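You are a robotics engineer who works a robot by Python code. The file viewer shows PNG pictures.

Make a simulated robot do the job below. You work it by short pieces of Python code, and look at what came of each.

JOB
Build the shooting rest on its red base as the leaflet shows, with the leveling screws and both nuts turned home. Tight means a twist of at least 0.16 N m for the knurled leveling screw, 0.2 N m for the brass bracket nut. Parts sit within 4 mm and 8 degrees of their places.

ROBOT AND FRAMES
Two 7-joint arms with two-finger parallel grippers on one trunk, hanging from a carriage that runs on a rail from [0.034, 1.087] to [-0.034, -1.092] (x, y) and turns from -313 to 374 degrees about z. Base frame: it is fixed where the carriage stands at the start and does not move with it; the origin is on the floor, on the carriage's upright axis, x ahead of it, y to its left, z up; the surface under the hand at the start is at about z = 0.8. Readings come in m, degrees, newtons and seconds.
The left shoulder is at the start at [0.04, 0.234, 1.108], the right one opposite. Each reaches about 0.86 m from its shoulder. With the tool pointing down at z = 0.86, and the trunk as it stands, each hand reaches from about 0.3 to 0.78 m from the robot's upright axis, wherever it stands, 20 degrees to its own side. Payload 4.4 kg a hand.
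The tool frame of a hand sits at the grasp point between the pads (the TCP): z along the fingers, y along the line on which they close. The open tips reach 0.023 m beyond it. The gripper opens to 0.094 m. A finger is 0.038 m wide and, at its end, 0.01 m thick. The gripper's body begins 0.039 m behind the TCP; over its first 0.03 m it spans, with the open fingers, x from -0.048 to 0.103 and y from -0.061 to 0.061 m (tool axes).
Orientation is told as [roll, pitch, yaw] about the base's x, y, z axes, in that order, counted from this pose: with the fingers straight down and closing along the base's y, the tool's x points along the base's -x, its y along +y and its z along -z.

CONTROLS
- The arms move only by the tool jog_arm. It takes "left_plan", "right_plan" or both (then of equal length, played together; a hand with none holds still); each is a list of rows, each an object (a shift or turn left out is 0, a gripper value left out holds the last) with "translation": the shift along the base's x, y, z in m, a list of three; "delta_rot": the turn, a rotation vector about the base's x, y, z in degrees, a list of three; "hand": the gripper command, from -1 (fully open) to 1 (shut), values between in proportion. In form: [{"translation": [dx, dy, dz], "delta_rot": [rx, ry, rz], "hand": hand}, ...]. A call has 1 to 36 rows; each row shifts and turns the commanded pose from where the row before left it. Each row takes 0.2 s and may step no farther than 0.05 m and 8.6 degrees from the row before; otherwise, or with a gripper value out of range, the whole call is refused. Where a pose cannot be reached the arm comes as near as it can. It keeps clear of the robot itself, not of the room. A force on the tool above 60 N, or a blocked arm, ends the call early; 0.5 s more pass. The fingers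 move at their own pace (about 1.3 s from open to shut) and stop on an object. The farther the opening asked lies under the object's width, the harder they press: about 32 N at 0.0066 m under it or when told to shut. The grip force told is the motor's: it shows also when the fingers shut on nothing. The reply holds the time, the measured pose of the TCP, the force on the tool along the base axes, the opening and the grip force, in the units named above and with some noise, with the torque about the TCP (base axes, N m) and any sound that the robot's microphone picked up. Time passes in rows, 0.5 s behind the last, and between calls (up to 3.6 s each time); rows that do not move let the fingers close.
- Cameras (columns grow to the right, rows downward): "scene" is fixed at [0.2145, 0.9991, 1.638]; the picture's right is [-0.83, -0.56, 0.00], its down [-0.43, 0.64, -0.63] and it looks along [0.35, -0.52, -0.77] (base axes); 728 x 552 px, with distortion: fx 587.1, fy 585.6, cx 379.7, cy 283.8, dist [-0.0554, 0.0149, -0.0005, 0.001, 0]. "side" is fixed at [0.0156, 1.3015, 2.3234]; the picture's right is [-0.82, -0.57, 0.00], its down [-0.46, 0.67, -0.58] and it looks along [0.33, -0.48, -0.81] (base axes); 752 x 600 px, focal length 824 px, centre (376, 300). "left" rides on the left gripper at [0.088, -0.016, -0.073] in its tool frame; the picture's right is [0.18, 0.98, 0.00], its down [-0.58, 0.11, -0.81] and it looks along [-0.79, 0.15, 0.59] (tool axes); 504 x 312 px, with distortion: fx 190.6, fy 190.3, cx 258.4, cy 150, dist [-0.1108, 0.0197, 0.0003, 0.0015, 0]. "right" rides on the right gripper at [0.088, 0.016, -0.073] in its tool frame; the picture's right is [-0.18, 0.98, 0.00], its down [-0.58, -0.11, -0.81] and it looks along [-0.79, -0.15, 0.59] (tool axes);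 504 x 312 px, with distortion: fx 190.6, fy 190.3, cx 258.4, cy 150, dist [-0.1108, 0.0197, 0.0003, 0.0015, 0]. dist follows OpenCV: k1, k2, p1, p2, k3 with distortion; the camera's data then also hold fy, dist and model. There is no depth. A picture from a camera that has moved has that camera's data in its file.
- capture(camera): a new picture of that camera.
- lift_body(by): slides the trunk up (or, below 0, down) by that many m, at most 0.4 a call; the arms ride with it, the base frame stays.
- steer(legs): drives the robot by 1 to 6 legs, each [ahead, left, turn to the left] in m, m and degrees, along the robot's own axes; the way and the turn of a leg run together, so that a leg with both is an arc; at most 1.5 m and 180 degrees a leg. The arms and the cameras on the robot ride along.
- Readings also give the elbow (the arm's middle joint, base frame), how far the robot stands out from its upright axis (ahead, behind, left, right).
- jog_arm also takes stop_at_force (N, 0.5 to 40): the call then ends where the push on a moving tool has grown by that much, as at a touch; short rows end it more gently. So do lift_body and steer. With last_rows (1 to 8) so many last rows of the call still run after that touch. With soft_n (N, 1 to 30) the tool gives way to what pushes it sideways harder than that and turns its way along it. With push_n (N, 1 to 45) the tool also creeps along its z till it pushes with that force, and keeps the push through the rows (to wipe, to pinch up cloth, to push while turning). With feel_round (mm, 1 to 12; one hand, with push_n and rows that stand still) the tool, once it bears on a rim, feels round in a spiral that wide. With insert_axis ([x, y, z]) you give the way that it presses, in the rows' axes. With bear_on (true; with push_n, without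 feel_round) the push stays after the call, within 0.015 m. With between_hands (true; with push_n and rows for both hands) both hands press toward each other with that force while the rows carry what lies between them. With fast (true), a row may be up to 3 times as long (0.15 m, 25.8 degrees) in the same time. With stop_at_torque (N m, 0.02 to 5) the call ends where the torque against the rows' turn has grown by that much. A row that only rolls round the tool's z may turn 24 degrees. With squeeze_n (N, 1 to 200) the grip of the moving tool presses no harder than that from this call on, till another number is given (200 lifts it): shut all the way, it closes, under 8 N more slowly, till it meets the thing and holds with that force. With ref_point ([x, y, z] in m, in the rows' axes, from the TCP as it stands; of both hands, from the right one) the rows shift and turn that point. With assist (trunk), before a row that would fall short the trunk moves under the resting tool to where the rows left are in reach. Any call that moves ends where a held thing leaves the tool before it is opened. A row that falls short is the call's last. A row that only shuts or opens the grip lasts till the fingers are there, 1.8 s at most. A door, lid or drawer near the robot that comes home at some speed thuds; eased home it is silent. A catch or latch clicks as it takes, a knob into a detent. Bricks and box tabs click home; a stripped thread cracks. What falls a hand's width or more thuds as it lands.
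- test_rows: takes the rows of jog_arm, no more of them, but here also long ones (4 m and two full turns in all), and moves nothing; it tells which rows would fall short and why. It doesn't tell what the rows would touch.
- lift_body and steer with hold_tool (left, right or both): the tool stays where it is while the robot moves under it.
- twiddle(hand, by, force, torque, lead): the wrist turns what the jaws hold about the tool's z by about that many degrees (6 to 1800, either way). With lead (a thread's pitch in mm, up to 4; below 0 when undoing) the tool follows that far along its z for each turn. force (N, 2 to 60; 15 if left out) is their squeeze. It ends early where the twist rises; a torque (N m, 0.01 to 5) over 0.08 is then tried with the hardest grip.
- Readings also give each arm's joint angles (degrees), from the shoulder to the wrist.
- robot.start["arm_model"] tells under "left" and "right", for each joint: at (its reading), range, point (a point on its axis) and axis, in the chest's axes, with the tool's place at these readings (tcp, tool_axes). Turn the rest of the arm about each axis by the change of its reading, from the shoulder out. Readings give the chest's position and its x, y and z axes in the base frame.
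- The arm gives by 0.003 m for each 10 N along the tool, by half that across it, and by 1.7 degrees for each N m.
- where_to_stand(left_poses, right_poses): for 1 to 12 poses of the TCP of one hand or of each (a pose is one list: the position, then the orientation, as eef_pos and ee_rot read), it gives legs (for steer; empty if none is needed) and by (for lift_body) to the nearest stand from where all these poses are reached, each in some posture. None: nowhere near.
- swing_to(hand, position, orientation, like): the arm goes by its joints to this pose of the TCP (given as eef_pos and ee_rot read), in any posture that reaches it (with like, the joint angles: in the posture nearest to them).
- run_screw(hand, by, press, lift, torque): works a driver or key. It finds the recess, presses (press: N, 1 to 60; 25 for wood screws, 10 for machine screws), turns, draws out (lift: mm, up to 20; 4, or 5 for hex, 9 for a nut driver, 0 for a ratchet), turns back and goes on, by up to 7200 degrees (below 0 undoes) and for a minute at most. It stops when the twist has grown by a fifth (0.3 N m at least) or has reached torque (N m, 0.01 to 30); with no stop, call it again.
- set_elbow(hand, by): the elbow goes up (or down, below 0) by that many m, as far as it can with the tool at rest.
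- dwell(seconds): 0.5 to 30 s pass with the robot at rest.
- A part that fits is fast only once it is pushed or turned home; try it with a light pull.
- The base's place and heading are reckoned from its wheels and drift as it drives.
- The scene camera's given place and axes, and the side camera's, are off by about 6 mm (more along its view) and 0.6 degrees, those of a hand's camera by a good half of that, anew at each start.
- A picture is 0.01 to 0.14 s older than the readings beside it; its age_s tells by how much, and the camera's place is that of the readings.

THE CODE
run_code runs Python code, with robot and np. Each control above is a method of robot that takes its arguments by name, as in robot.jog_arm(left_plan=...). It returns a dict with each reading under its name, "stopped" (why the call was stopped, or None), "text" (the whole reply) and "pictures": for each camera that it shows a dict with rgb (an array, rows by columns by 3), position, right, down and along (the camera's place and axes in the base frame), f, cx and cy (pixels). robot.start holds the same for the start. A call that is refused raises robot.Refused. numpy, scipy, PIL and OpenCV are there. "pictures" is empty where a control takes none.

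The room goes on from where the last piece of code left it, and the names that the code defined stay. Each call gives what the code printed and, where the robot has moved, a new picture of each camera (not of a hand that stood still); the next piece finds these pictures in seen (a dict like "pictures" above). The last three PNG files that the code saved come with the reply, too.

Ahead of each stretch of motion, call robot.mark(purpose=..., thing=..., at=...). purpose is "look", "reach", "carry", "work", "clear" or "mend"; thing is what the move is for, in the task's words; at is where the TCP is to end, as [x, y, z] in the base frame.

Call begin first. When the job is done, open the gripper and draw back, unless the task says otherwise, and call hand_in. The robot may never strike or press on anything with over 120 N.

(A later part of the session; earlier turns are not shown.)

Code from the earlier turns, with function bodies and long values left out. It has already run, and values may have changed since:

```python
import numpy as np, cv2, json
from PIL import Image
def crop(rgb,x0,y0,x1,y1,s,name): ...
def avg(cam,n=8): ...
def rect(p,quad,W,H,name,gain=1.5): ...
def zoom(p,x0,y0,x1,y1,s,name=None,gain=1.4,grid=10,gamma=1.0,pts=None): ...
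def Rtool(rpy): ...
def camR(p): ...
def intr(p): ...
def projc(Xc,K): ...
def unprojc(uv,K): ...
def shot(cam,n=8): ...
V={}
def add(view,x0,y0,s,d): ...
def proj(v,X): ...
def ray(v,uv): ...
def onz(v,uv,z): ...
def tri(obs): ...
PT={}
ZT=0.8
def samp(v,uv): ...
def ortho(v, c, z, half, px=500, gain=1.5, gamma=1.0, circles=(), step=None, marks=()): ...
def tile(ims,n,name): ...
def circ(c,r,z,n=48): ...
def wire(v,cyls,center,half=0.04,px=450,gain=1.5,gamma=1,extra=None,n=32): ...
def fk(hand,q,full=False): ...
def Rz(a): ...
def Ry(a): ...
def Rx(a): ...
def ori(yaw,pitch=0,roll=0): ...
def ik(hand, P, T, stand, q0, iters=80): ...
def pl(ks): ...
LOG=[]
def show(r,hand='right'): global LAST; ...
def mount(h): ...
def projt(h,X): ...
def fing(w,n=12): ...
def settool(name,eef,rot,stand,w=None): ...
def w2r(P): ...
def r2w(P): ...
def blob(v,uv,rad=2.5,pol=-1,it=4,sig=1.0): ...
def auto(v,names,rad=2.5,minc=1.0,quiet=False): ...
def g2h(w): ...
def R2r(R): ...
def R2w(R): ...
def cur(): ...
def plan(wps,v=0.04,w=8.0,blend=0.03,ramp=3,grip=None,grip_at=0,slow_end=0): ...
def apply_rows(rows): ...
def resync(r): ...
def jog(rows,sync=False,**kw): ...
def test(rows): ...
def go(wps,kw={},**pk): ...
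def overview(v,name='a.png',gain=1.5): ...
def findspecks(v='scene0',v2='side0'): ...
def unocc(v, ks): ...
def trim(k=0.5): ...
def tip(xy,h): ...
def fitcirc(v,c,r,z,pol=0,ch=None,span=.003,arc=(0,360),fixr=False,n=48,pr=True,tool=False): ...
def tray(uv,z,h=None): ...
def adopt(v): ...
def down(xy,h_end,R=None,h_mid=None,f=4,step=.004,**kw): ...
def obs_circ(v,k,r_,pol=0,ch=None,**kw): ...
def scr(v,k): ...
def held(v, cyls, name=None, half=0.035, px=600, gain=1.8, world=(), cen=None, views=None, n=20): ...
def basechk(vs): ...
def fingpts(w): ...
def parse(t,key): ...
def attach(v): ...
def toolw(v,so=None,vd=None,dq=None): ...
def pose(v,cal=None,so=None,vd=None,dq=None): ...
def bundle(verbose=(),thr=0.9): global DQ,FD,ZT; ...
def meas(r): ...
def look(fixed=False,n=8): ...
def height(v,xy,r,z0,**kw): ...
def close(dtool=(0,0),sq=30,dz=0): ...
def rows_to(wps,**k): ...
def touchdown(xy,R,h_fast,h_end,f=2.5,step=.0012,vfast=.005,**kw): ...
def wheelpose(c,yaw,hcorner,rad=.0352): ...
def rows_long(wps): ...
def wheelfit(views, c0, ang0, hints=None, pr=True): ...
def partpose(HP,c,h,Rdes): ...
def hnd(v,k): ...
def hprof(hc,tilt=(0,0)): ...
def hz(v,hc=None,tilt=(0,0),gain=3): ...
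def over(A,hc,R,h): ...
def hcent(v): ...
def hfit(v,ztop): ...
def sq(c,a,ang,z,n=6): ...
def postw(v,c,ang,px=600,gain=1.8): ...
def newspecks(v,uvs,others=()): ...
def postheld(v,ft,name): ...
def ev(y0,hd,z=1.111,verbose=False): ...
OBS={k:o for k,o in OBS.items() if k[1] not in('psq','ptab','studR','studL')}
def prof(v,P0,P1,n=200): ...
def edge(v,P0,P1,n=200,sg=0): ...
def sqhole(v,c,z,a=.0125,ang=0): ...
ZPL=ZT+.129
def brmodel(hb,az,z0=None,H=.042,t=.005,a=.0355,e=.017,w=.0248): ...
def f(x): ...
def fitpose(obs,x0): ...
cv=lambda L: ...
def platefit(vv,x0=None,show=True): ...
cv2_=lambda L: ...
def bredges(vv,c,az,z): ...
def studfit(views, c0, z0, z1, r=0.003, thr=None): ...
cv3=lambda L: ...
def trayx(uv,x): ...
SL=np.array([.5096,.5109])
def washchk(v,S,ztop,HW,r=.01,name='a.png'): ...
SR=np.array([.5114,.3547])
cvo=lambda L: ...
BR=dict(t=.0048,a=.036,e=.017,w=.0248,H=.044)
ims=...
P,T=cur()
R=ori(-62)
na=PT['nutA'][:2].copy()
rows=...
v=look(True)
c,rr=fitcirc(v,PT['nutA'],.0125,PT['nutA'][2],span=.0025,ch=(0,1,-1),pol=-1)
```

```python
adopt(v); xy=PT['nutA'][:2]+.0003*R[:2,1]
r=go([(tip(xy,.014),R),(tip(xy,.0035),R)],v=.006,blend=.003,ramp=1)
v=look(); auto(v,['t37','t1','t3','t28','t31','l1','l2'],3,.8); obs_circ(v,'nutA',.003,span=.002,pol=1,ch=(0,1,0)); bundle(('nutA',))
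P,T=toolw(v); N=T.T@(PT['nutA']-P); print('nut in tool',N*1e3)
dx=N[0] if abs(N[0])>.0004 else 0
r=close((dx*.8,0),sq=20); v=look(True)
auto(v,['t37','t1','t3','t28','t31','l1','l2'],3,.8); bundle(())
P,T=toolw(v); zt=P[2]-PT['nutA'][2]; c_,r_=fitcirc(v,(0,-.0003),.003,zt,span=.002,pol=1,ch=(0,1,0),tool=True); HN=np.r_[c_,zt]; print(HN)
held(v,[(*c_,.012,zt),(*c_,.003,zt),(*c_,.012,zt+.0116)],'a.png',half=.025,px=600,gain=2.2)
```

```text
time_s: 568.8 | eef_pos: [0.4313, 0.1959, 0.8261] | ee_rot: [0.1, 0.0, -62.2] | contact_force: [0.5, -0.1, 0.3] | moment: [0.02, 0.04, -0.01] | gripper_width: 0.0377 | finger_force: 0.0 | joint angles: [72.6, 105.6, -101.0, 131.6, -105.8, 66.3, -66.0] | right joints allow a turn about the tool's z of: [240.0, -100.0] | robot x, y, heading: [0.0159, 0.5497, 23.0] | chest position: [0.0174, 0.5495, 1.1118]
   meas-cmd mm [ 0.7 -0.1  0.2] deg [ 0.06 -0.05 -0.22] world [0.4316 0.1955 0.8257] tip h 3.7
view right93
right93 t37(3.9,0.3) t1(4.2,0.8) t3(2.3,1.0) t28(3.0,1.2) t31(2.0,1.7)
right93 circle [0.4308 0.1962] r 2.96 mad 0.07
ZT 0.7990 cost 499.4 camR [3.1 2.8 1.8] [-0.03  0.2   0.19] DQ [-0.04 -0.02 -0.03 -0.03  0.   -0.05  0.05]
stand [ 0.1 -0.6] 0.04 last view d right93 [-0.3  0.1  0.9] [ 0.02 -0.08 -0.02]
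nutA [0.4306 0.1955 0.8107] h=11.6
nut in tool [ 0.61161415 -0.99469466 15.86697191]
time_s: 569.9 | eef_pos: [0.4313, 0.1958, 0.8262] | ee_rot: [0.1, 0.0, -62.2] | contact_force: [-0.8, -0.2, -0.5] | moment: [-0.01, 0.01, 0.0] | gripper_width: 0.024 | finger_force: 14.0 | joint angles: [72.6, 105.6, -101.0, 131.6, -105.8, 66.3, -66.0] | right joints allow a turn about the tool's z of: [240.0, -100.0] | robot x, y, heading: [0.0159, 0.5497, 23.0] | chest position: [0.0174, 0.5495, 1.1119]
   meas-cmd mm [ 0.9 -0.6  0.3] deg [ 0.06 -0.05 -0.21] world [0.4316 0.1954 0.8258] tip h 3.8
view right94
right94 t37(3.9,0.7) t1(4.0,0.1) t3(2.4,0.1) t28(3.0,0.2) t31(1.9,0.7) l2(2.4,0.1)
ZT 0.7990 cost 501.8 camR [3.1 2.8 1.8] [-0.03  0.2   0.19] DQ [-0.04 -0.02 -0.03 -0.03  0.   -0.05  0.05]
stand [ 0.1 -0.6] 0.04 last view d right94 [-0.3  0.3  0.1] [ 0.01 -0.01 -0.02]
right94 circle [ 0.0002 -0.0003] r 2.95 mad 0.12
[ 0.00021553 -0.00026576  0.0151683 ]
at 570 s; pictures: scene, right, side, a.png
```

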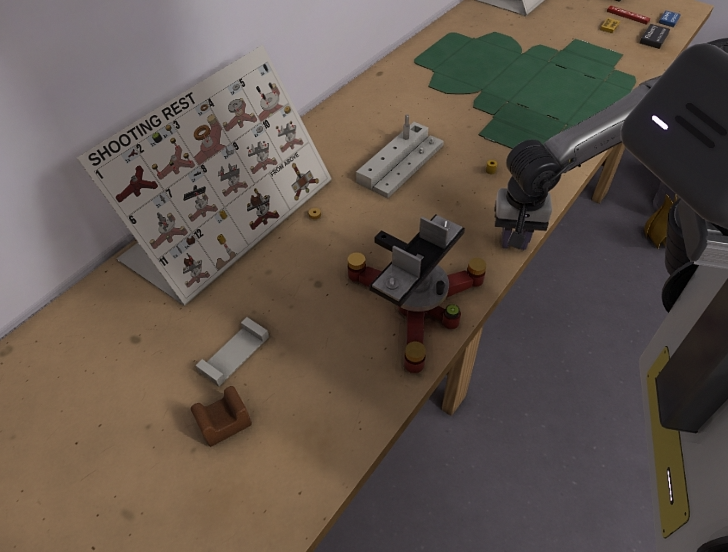

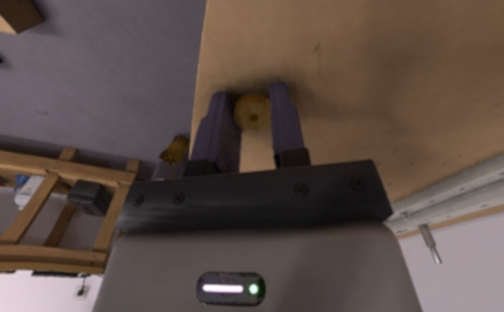

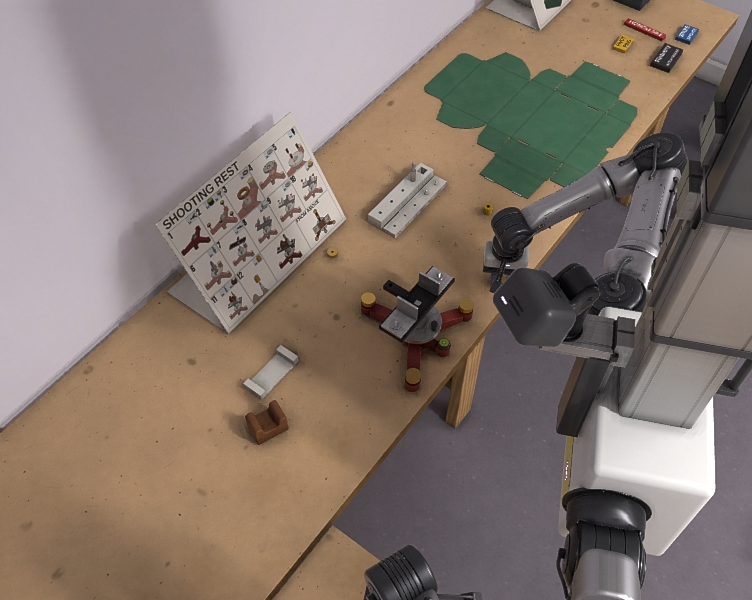

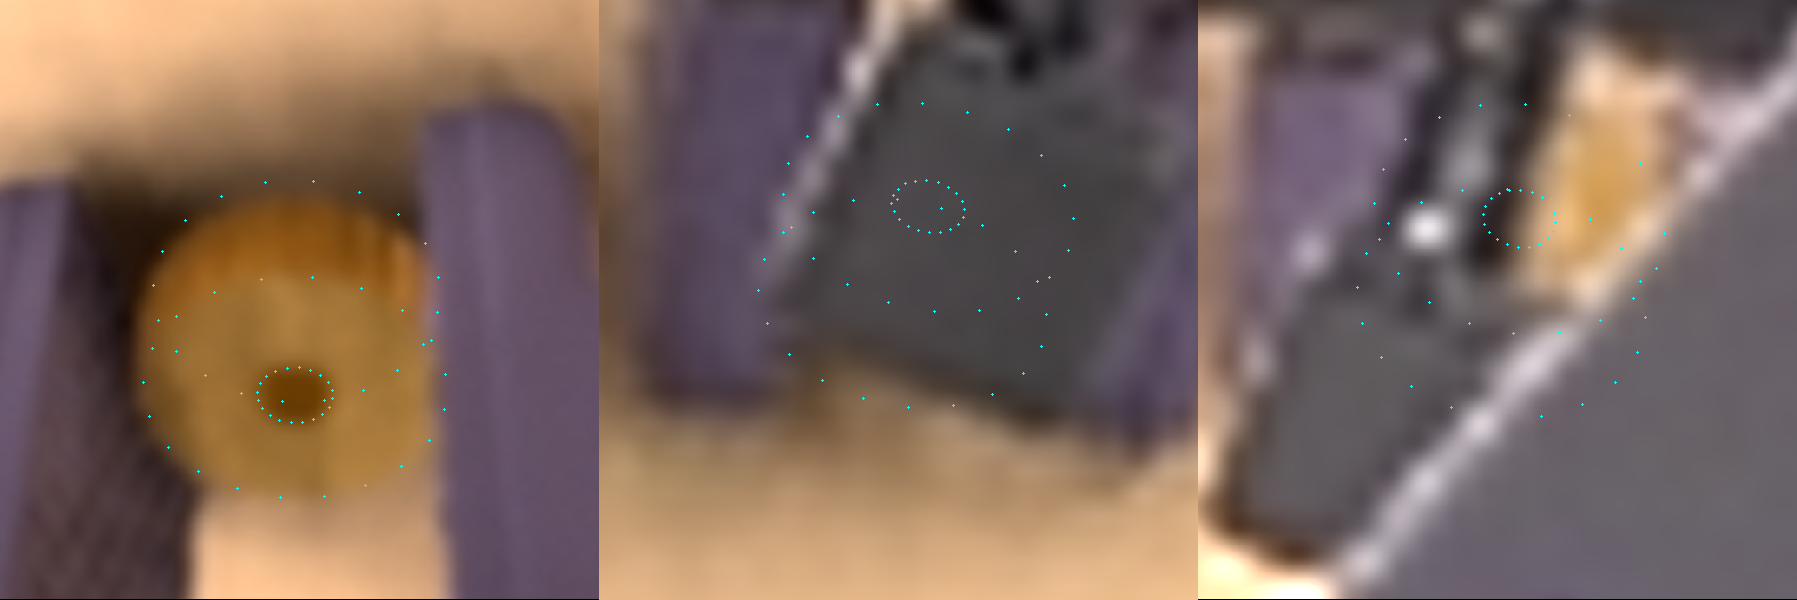

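```python
SR=np.array([.5087,.3545]); adopt(v); P,T=cur(); R=ori(-10)
xy=(np.r_[SR,0]-R@HN)[:2]
robot.mark(purpose='carry',thing='brass bracket nut',at=tip(xy,.150).tolist())
rows=plan([(tip(P[:2],.05),T),(tip((.445,.23),.19),ori(-40)),(tip(xy,.19),R),(tip(xy,.163),R)],v=.035,blend=[.02,.05,.015],ramp=3,slow_end=1); print(len(rows)); r=jog(rows)
v=look(True); overview(v,'ov.png',1.6)
```

```text
13
time_s: 573.0 | eef_pos: [0.5095, 0.3555, 0.9872] | ee_rot: [-0.1, -0.2, -9.8] | contact_force: [0.1, -1.1, 0.1] | moment: [0.01, 0.0, -0.01] | gripper_width: 0.0241 | finger_force: 18.5 | joint angles: [78.3, 78.3, -69.5, 128.2, -86.5, 98.6, -97.6] | right joints allow a turn about the tool's z of: [270.0, -70.0] | robot x, y, heading: [0.0159, 0.5497, 23.0] | chest position: [0.0177, 0.5495, 1.1094]
   meas-cmd mm [0.8 0.7 1.7] deg [-0.11 -0.12  0.18] world [0.5098 0.3554 0.9868] tip h 164.7
view right95
at 573 s; pictures: scene, right, side, ov.png
```

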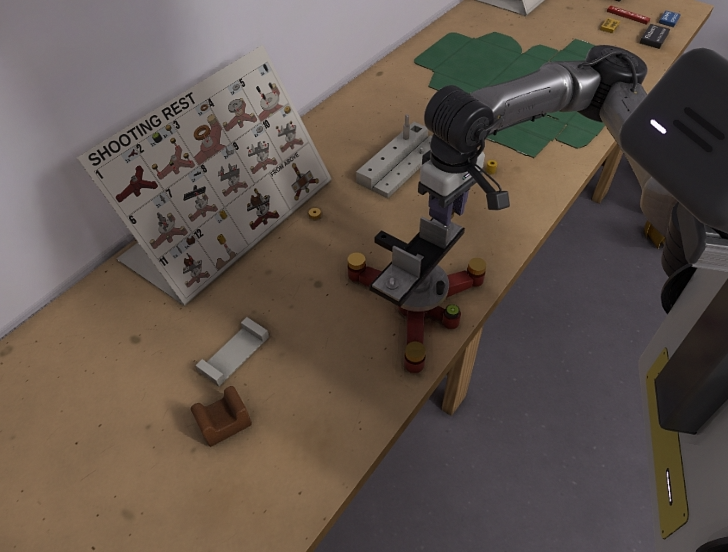

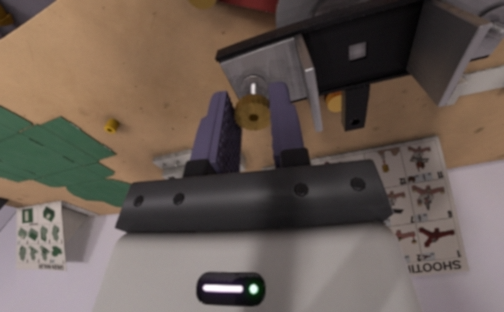

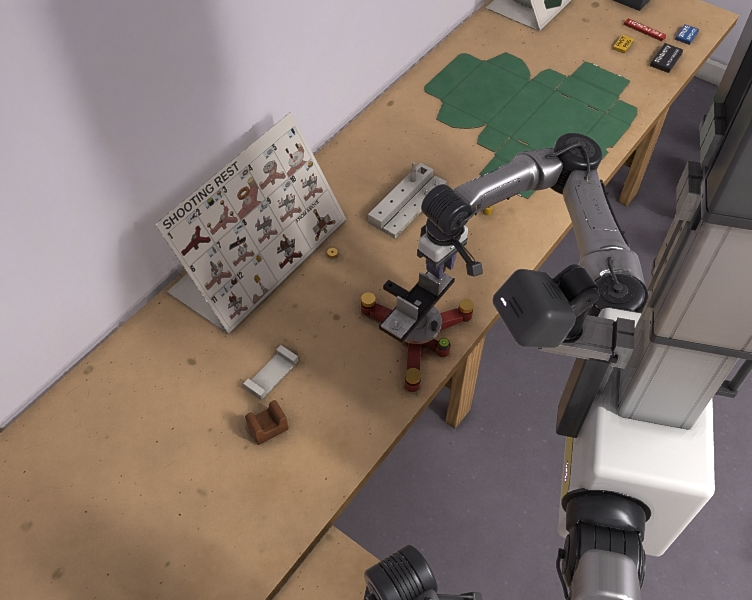

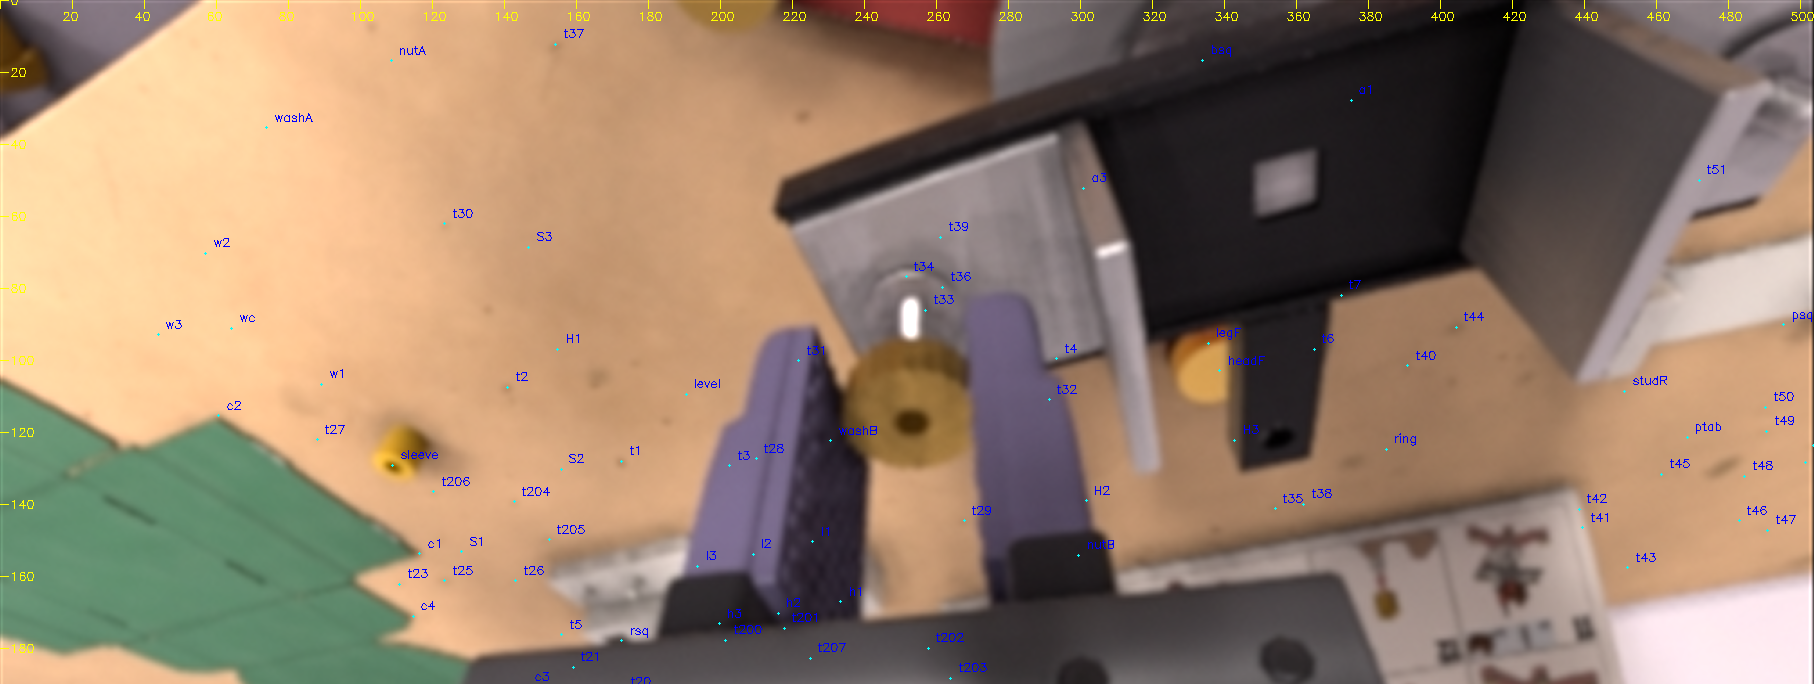

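```python
auto(v,['t37','t30','t2','t1','t204','t205','t44','t40','t35','t45','t46','t27'],2.5,.8); bundle(())
c_,r_=fitcirc(v,HN[:2],.003,HN[2],span=.002,pol=1,ch=(0,1,0),tool=True)
P,T=toolw(v); X=P+T@(HN+[0,0,.0116]); print(X,(X[2]-ZT)*1e3,(SR-X[:2])*1e3)
w_,a_,t_,e_,H_=[BR[k_] for k_ in 'wateH']
xb=fitpose([(v,[[-w_,-e_,t_],[-w_,a_,t_],[-w_,a_,H_],[-w_,a_+t_,H_],[w_,a_,H_],[w_,a_+t_,H_]],cvo([[790,225],[1058,133],[1096,251],[1127,243],[1137,471],[1162,469]]))],[.509,.355,ZPL,0,0,0])
ims=[ortho(vv,SR,ZPL+h_,.02,600,1.8,.9,step=.005,circles=[(*SR,.003),(*SR,.01)]) for vv,h_ in ((v,.008),('right91',.008),('right91',.020))]
tile(ims,3,'a.png')
```

```text
right95 t37(3.1,0.8) t30(1.9,0.8) t2(3.5,0.5) t1(4.3,0.5) t204(1.5,0.3) t205(1.0,1.0) t44(2.4,0.4) t27(1.1,0.1)
ZT 0.7990 cost 510.3 camR [3.1 2.8 1.7] [-0.02  0.2   0.19] DQ [-0.04 -0.02 -0.04 -0.03  0.   -0.05  0.04]
stand [ 0.1 -0.5] 0.04 last view d right95 [-0.4  0.4 -0.1] [0.03 0.04 0.03]
right95 circle [ 0.0003 -0.0003] r 2.97 mad 0.05
[0.50915835 0.35522159 0.95897211] 159.9540953978027 [-0.45835472 -0.72159013]
pos [0.5088 0.3555] h 129.3 rot [ 0.13  0.76 -0.57] res [ 0.1  0.4  0.2 -0.3 -0.4  0.2  0.5 -0.3 -0.3  0.5 -0.2 -0.5]
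at 573 s; pictures: a.png
```

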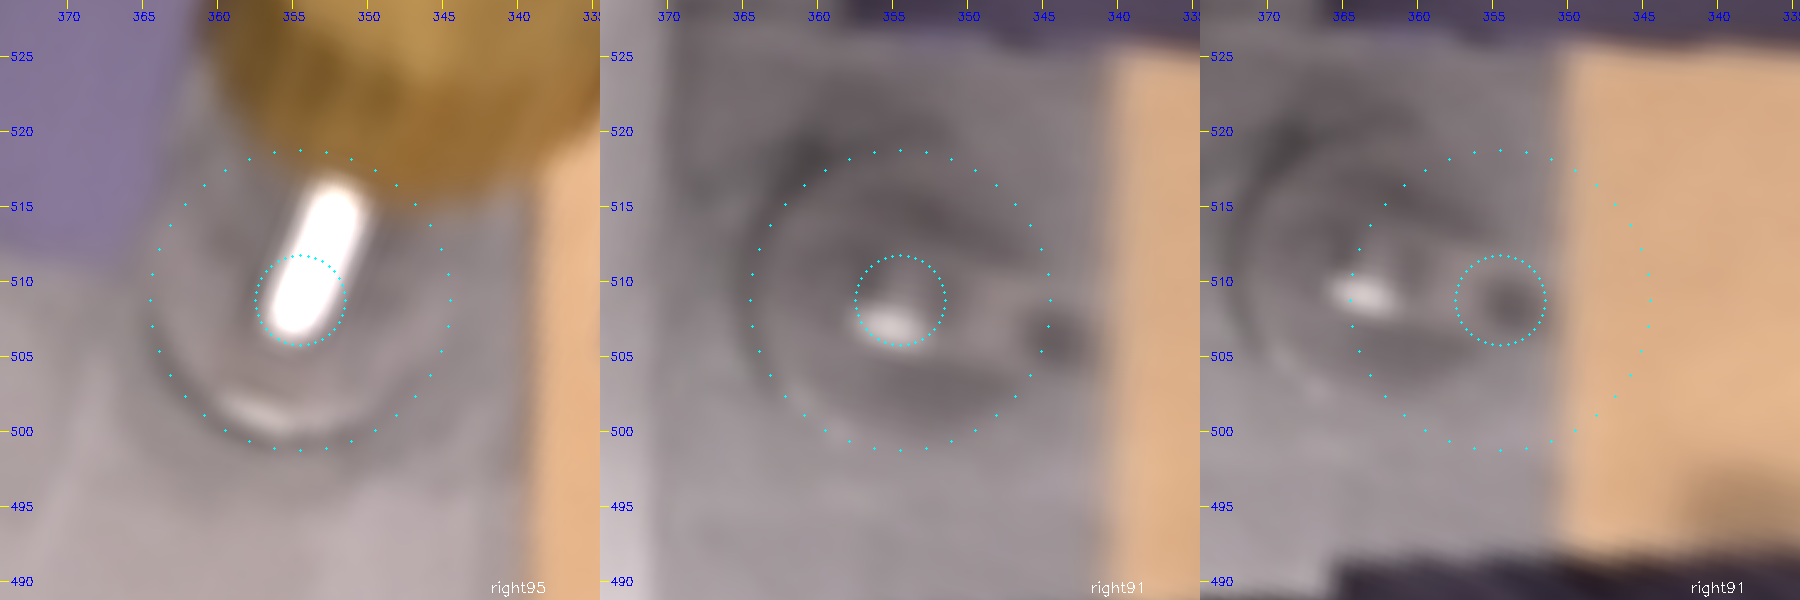

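```python
rows=[{'translation':[-.0003,-.0005,-.004]}]+[{'translation':[0,0,-.003]}]+[{'translation':[0,0,-.0012]}]*16
r=jog(rows,stop_at_force=2.5)
v=look(True); Image.fromarray(zoom(V[v],200,50,330,150,9,None,2.2,0,.8)).save('c.png')
P,T=toolw(v); print('nut bottom',((P+T@(HN+[0,0,.0116]))[2]-ZT)*1e3)
```

```text
time_s: 576.1 | eef_pos: [0.509, 0.3553, 0.969] | ee_rot: [-0.1, -0.2, -9.8] | contact_force: [0.6, 0.4, 0.6] | moment: [0.03, 0.01, -0.01] | gripper_width: 0.0241 | finger_force: 18.9 | joint angles: [76.1, 78.7, -70.5, 128.6, -88.8, 96.3, -97.8] | right joints allow a turn about the tool's z of: [270.0, -70.0] | robot x, y, heading: [0.0159, 0.5497, 23.0] | chest position: [0.0177, 0.5495, 1.1094] | stopped in row 13 (right hand): the force on the tool changed by as much as was asked; the commanded pose now lies on the row's line, as far along as the tool got
STOPPED: stopped in row 13 (right hand): the force on the tool changed by as much as was asked; the commanded pose now lies on the row's line, as far along as the tool got
   meas-cmd mm [0.6 1.  9.7] deg [-0.11 -0.12  0.18] world [0.5092 0.3552 0.9685] tip h 146.5
view right96
nut bottom 141.69476465207796
at 576 s; pictures: scene, right, side, c.png
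```

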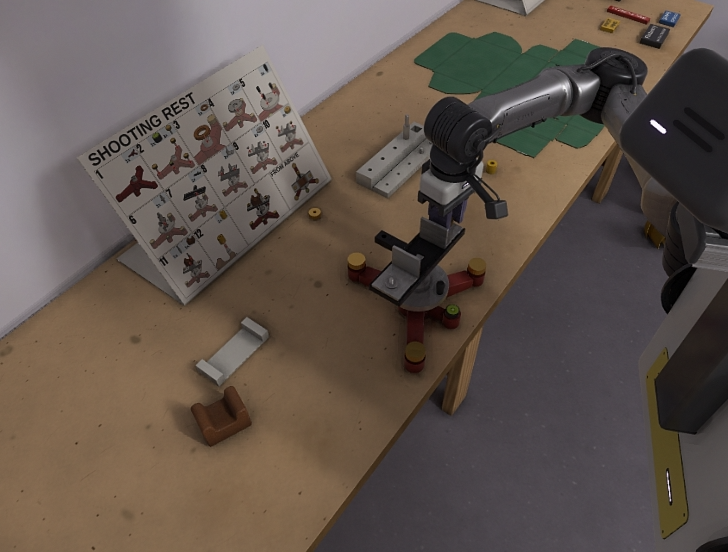

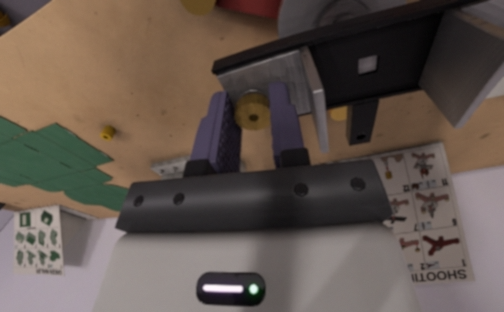

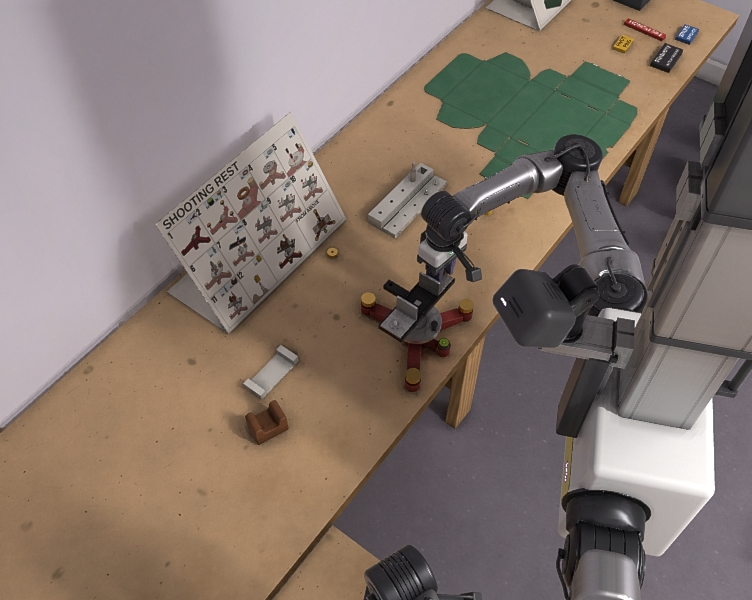

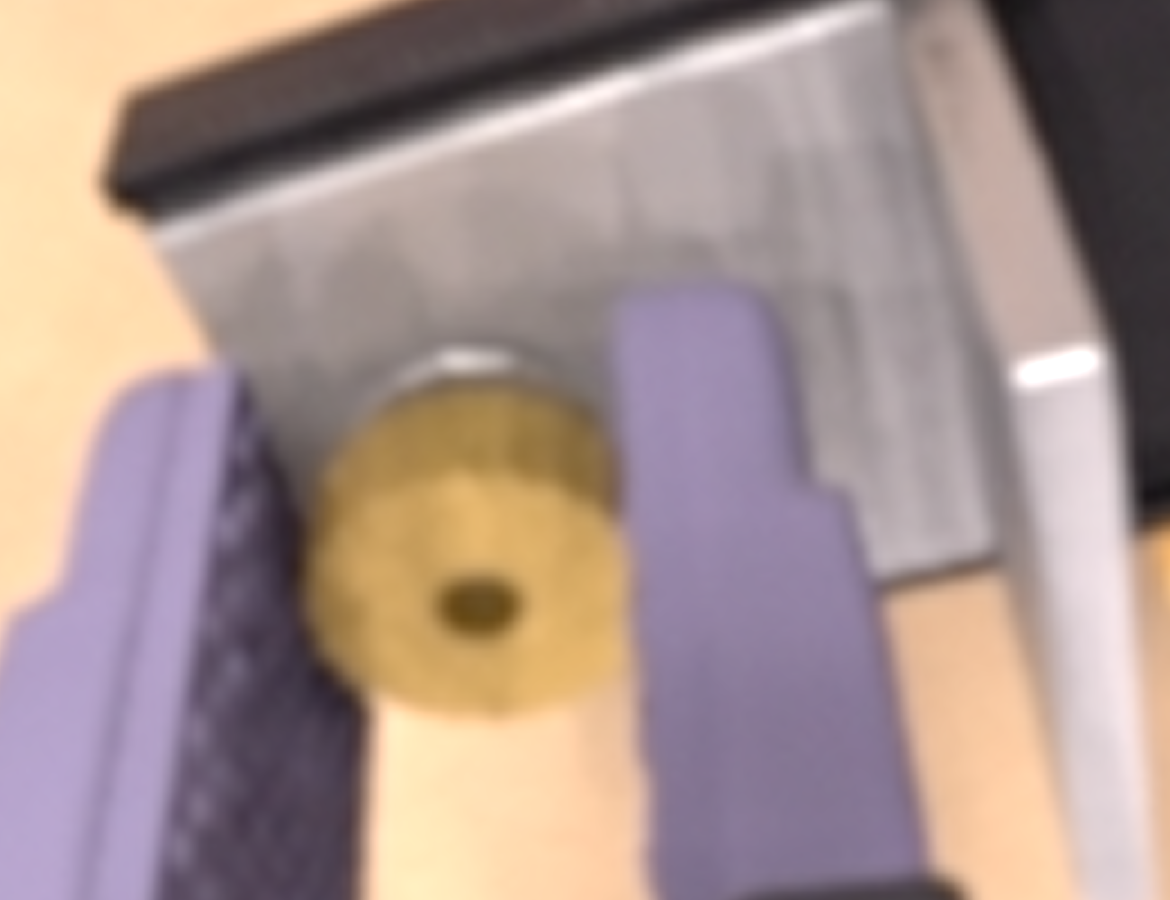

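```python
def rollrows(deg,step=24):
    n=int(np.ceil(abs(deg)/step)); return [{'delta_rot':[0,0,deg/n]} for i in range(n)]
robot.mark(purpose='work',thing='brass bracket nut',at=tip((.5121,.3548),.143).tolist())
r=jog([{'translation':[.0015,-.0001,-.0004]}]*2+rollrows(-216),stop_at_torque=.15,squeeze_n=14)
v=look(True); Image.fromarray(zoom(V[v],170,30,340,160,7,None,2.0,0,.8)).save('c.png')
```

```text
time_s: 578.8 | eef_pos: [0.5103, 0.3559, 0.9677] | ee_rot: [-0.2, -0.1, 134.2] | contact_force: [-0.7, 0.5, -0.1] | moment: [0.02, -0.01, 0.03] | gripper_width: 0.0239 | finger_force: 13.2 | joint angles: [70.9, 78.4, -66.2, 128.0, -89.9, 96.1, 117.6] | right joints allow a turn about the tool's z of: [50.0, -290.0] | robot x, y, heading: [0.0159, 0.5497, 23.0] | chest position: [0.0166, 0.5509, 1.1173]
   meas-cmd mm [-1.7  0.8 -0.5] deg [ 0.07 -0.04 -0.  ] world [0.5105 0.3558 0.9672] tip h 145.2
view right97
at 579 s; pictures: scene, right, side, c.png
```

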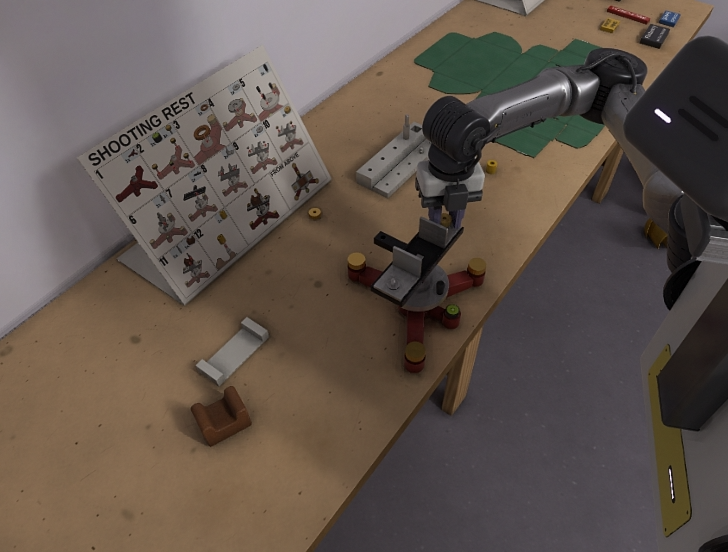

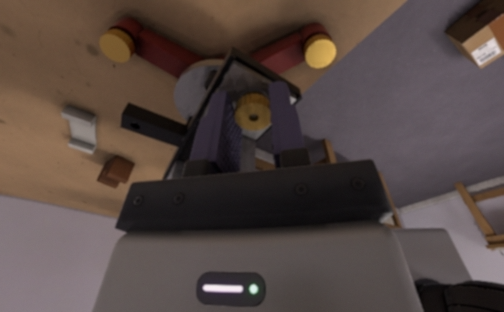

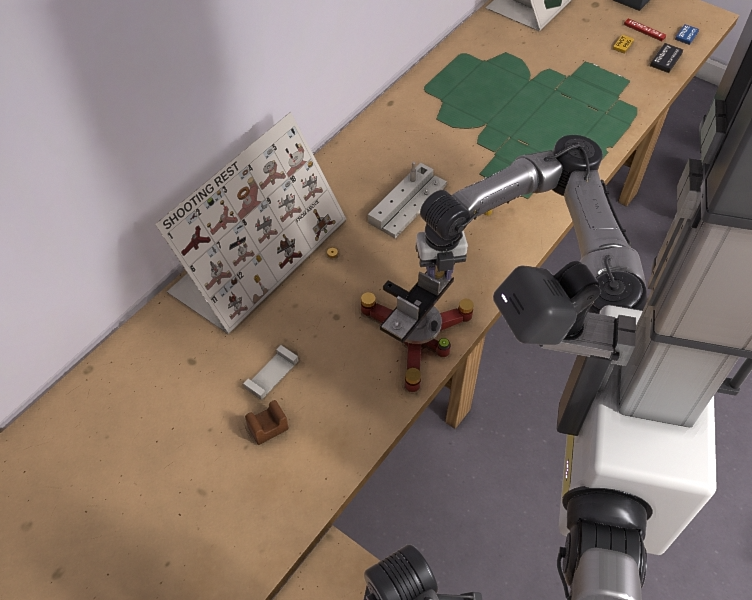

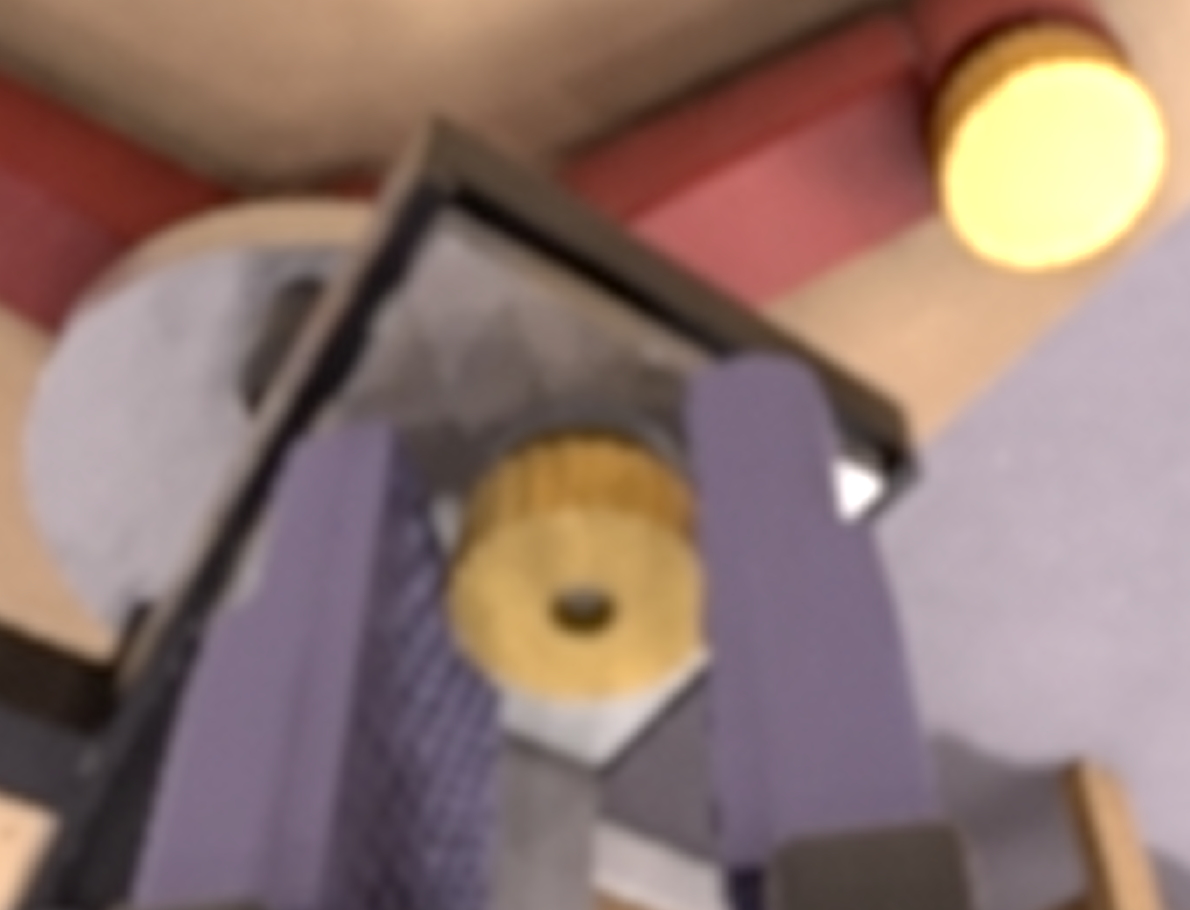

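```python
def brief(r):
    P,T=meas(r); P=r2w(P); print('t %.1f'%r['time_s'],P[:2].round(4),'h %.1f'%((P[2]-.023-ZT)*1e3),'F',r['right_contact_force'],'M',r['right_moment'],'w',r['right_gripper_width'],r['right_finger_force'],'J7',r['right_joint angles'][6],'el',round(r['right_elbow'][2],3),r['stopped'] or '',[l for l in r['text'].split('\n') if 'heard' in l] or '')
def jq(rows,**kw):
    global LAST
    r=robot.jog_arm(right_plan=rows,**kw); apply_rows(rows); LAST=r; LOG.append(r['text']); brief(r)
    if r['stopped']: resync(r)
    return r
def regrip(deg,sq=14,op=.030):
    r=jq([{'hand':g2h(op)}]+rollrows(deg),stop_at_torque=.12)
    if r['stopped']: return r
    return jq([{'hand':1.0}],squeeze_n=sq)
def stroke(deg,dz=-.0006,tq=.12):
    return jq(([{'translation':[0,0,dz]}] if dz else [])+rollrows(-deg),stop_at_torque=tq)
for i in range(2):
    r=regrip(240)
    if r['stopped']: break
    r=stroke(240)
    if r['stopped']: break
v=look(True); Image.fromarray(zoom(V[v],170,30,340,160,7,None,2.0,0,.8)).save('c.png')
```

```text
t 581.7 [0.5113 0.3537] h 142.9 F [0.4, 0.6, -0.9] M [0.01, 0.02, 0.0] w 0.0301 0.0 J7 -122.5 el 1.092  
t 583.1 [0.5108 0.3538] h 142.8 F [1.3, 1.7, 0.5] M [-0.01, -0.01, 0.0] w 0.0227 12.9 J7 -122.4 el 1.092  
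t 585.7 [0.5117 0.355 ] h 144.5 F [0.9, 0.8, 0.1] M [0.0, 0.03, 0.04] w 0.0227 12.4 J7 117.4 el 1.091  
t 588.6 [0.5107 0.3548] h 144.0 F [0.2, -1.1, 0.4] M [-0.04, -0.03, 0.0] w 0.03 0.1 J7 -122.5 el 1.089  
t 589.5 [0.5106 0.3547] h 144.0 F [-0.2, 0.3, -0.1] M [0.01, -0.03, 0.0] w 0.0239 11.5 J7 -122.5 el 1.089  
t 592.3 [0.5107 0.3543] h 144.1 F [-0.3, -0.4, 0.7] M [0.03, -0.04, -0.02] w 0.0228 12.2 J7 117.4 el 1.093  
view right98
at 592 s; pictures: scene, side, c.png
```

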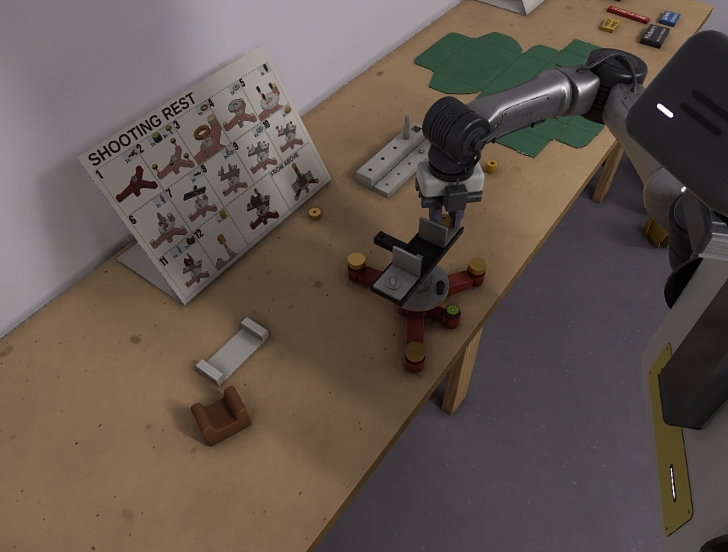

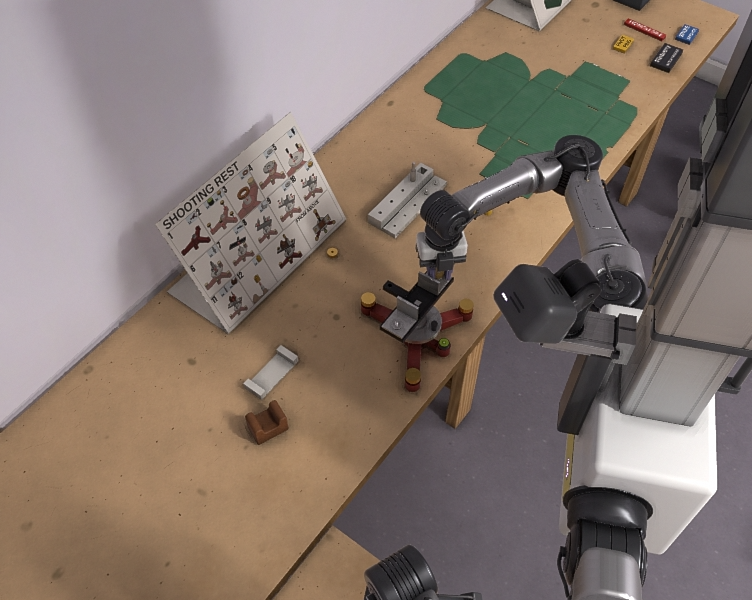

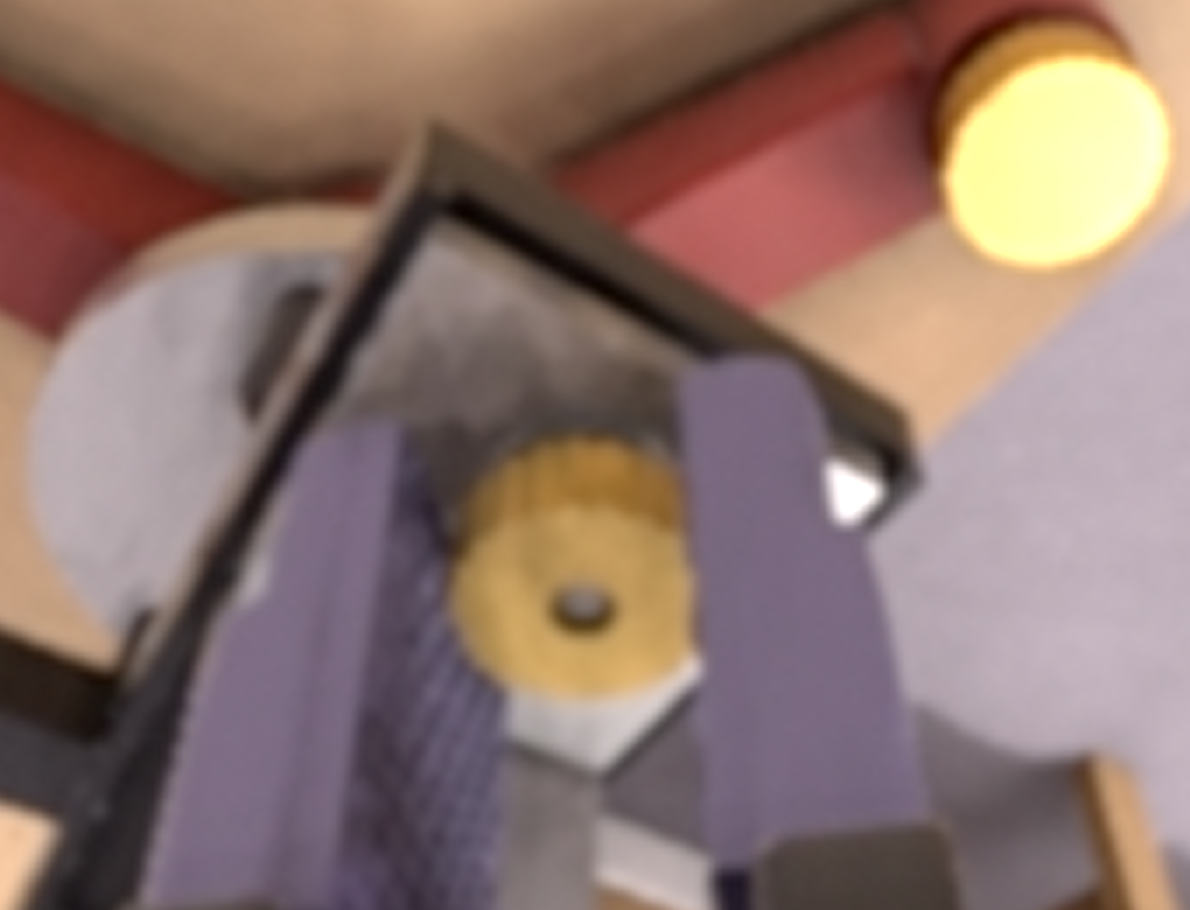

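```python
tot=696
for i in range(4):
    r=regrip(240)
    if r['stopped']: break
    j0=r['right_joint angles'][6]; r=stroke(240); tot+=r['right_joint angles'][6]-j0
    if r['stopped']: break
print(tot)
v=look(True); Image.fromarray(zoom(V[v],170,30,340,160,7,None,2.0,0,.8)).save('c.png')
```

```text
t 595.4 [0.5107 0.3544] h 144.2 F [0.0, 0.5, -0.1] M [-0.02, -0.01, 0.01] w 0.0296 0.0 J7 -122.5 el 1.09  
t 596.4 [0.5108 0.3542] h 144.0 F [-0.4, 0.3, 0.2] M [0.0, 0.0, -0.01] w 0.0243 12.0 J7 -122.5 el 1.09  
t 599.1 [0.5106 0.3544] h 143.9 F [-0.8, 1.1, -0.3] M [-0.06, -0.01, 0.0] w 0.0239 11.4 J7 117.9 el 1.093  
t 602.2 [0.5108 0.3543] h 143.7 F [-0.3, 1.4, -0.4] M [-0.03, 0.0, 0.02] w 0.0344 0.1 J7 -122.5 el 1.092  
t 603.2 [0.5108 0.3543] h 143.7 F [0.3, -0.2, 1.1] M [-0.02, 0.0, 0.02] w 0.0242 12.0 J7 -122.6 el 1.092  
t 605.9 [0.5111 0.3547] h 142.8 F [0.4, -0.1, 0.0] M [-0.01, 0.01, 0.03] w 0.0241 11.6 J7 117.8 el 1.091  
t 609.0 [0.5114 0.3535] h 142.3 F [0.1, 0.0, 0.2] M [-0.04, 0.02, 0.03] w 0.0303 0.0 J7 -122.8 el 1.092  
t 609.9 [0.5114 0.3536] h 142.3 F [0.3, 0.3, -0.2] M [-0.02, 0.0, 0.0] w 0.0226 11.5 J7 -122.3 el 1.092  
t 612.7 [0.5117 0.3552] h 143.0 F [-2.6, -0.3, 0.6] M [0.0, 0.07, 0.13] w 0.0227 11.4 J7 117.3 el 1.092  
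t 615.9 [0.5121 0.3549] h 142.7 F [-0.2, 0.1, 0.3] M [0.01, 0.04, 0.0] w 0.03 0.0 J7 -122.9 el 1.087  
t 616.8 [0.5121 0.3552] h 142.7 F [-0.8, 0.5, -0.3] M [0.05, -0.04, -0.02] w 0.0242 11.1 J7 -122.4 el 1.087  
t 618.0 [0.5116 0.3551] h 141.5 F [1.8, 0.3, 0.6] M [0.01, -0.05, -0.08] w 0.0227 11.6 J7 -91.2 el 1.09 stopped in row 4 (right hand): the torque grew by the amount asked; the commanded pose is now the measured one 
1447.6
view right99
at 618 s; pictures: scene, right, side, c.png
```

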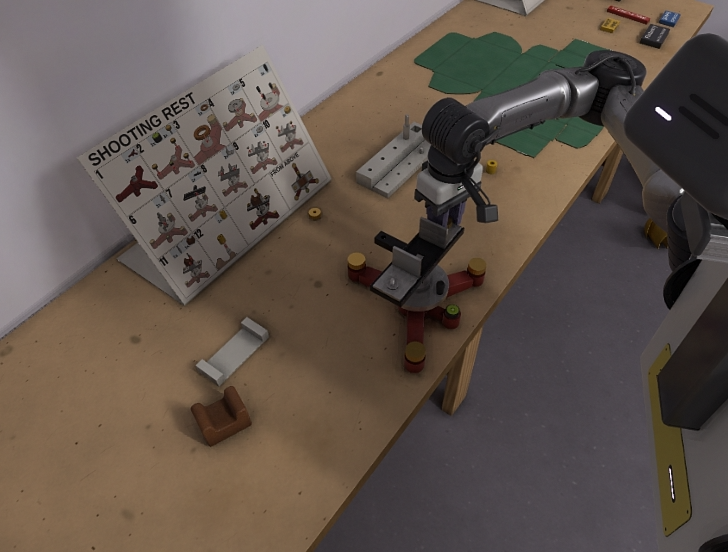

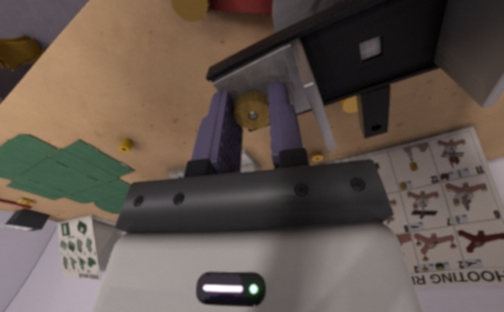

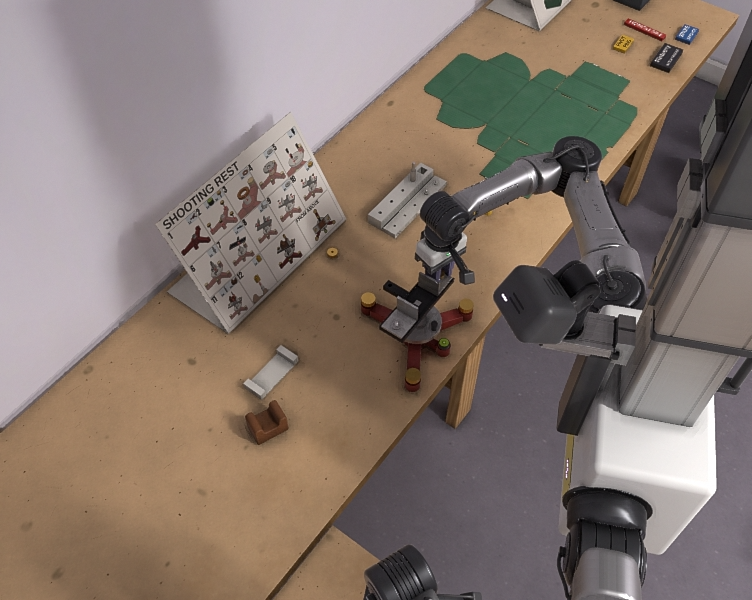

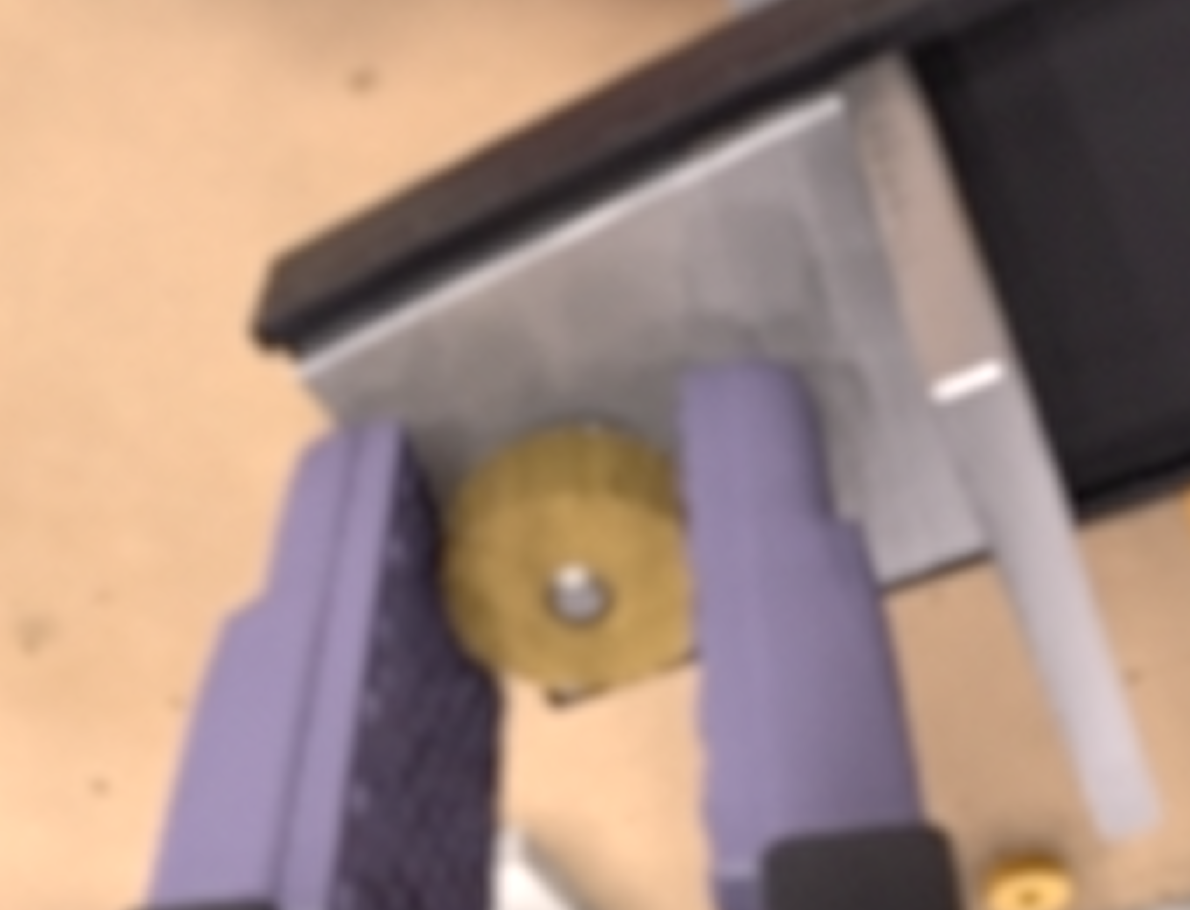

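```python
r=jq([{'hand':1.0}]+[{'delta_rot':[0,0,-3]}]*5,squeeze_n=200,stop_at_torque=.42)
```

```text
t 619.6 [0.5093 0.3561] h 140.9 F [-2.4, -1.5, 0.4] M [-0.07, 0.12, 0.16] w 0.0224 30.7 J7 -76.6 el 1.09
at 620 s; pictures: scene, right, side
```

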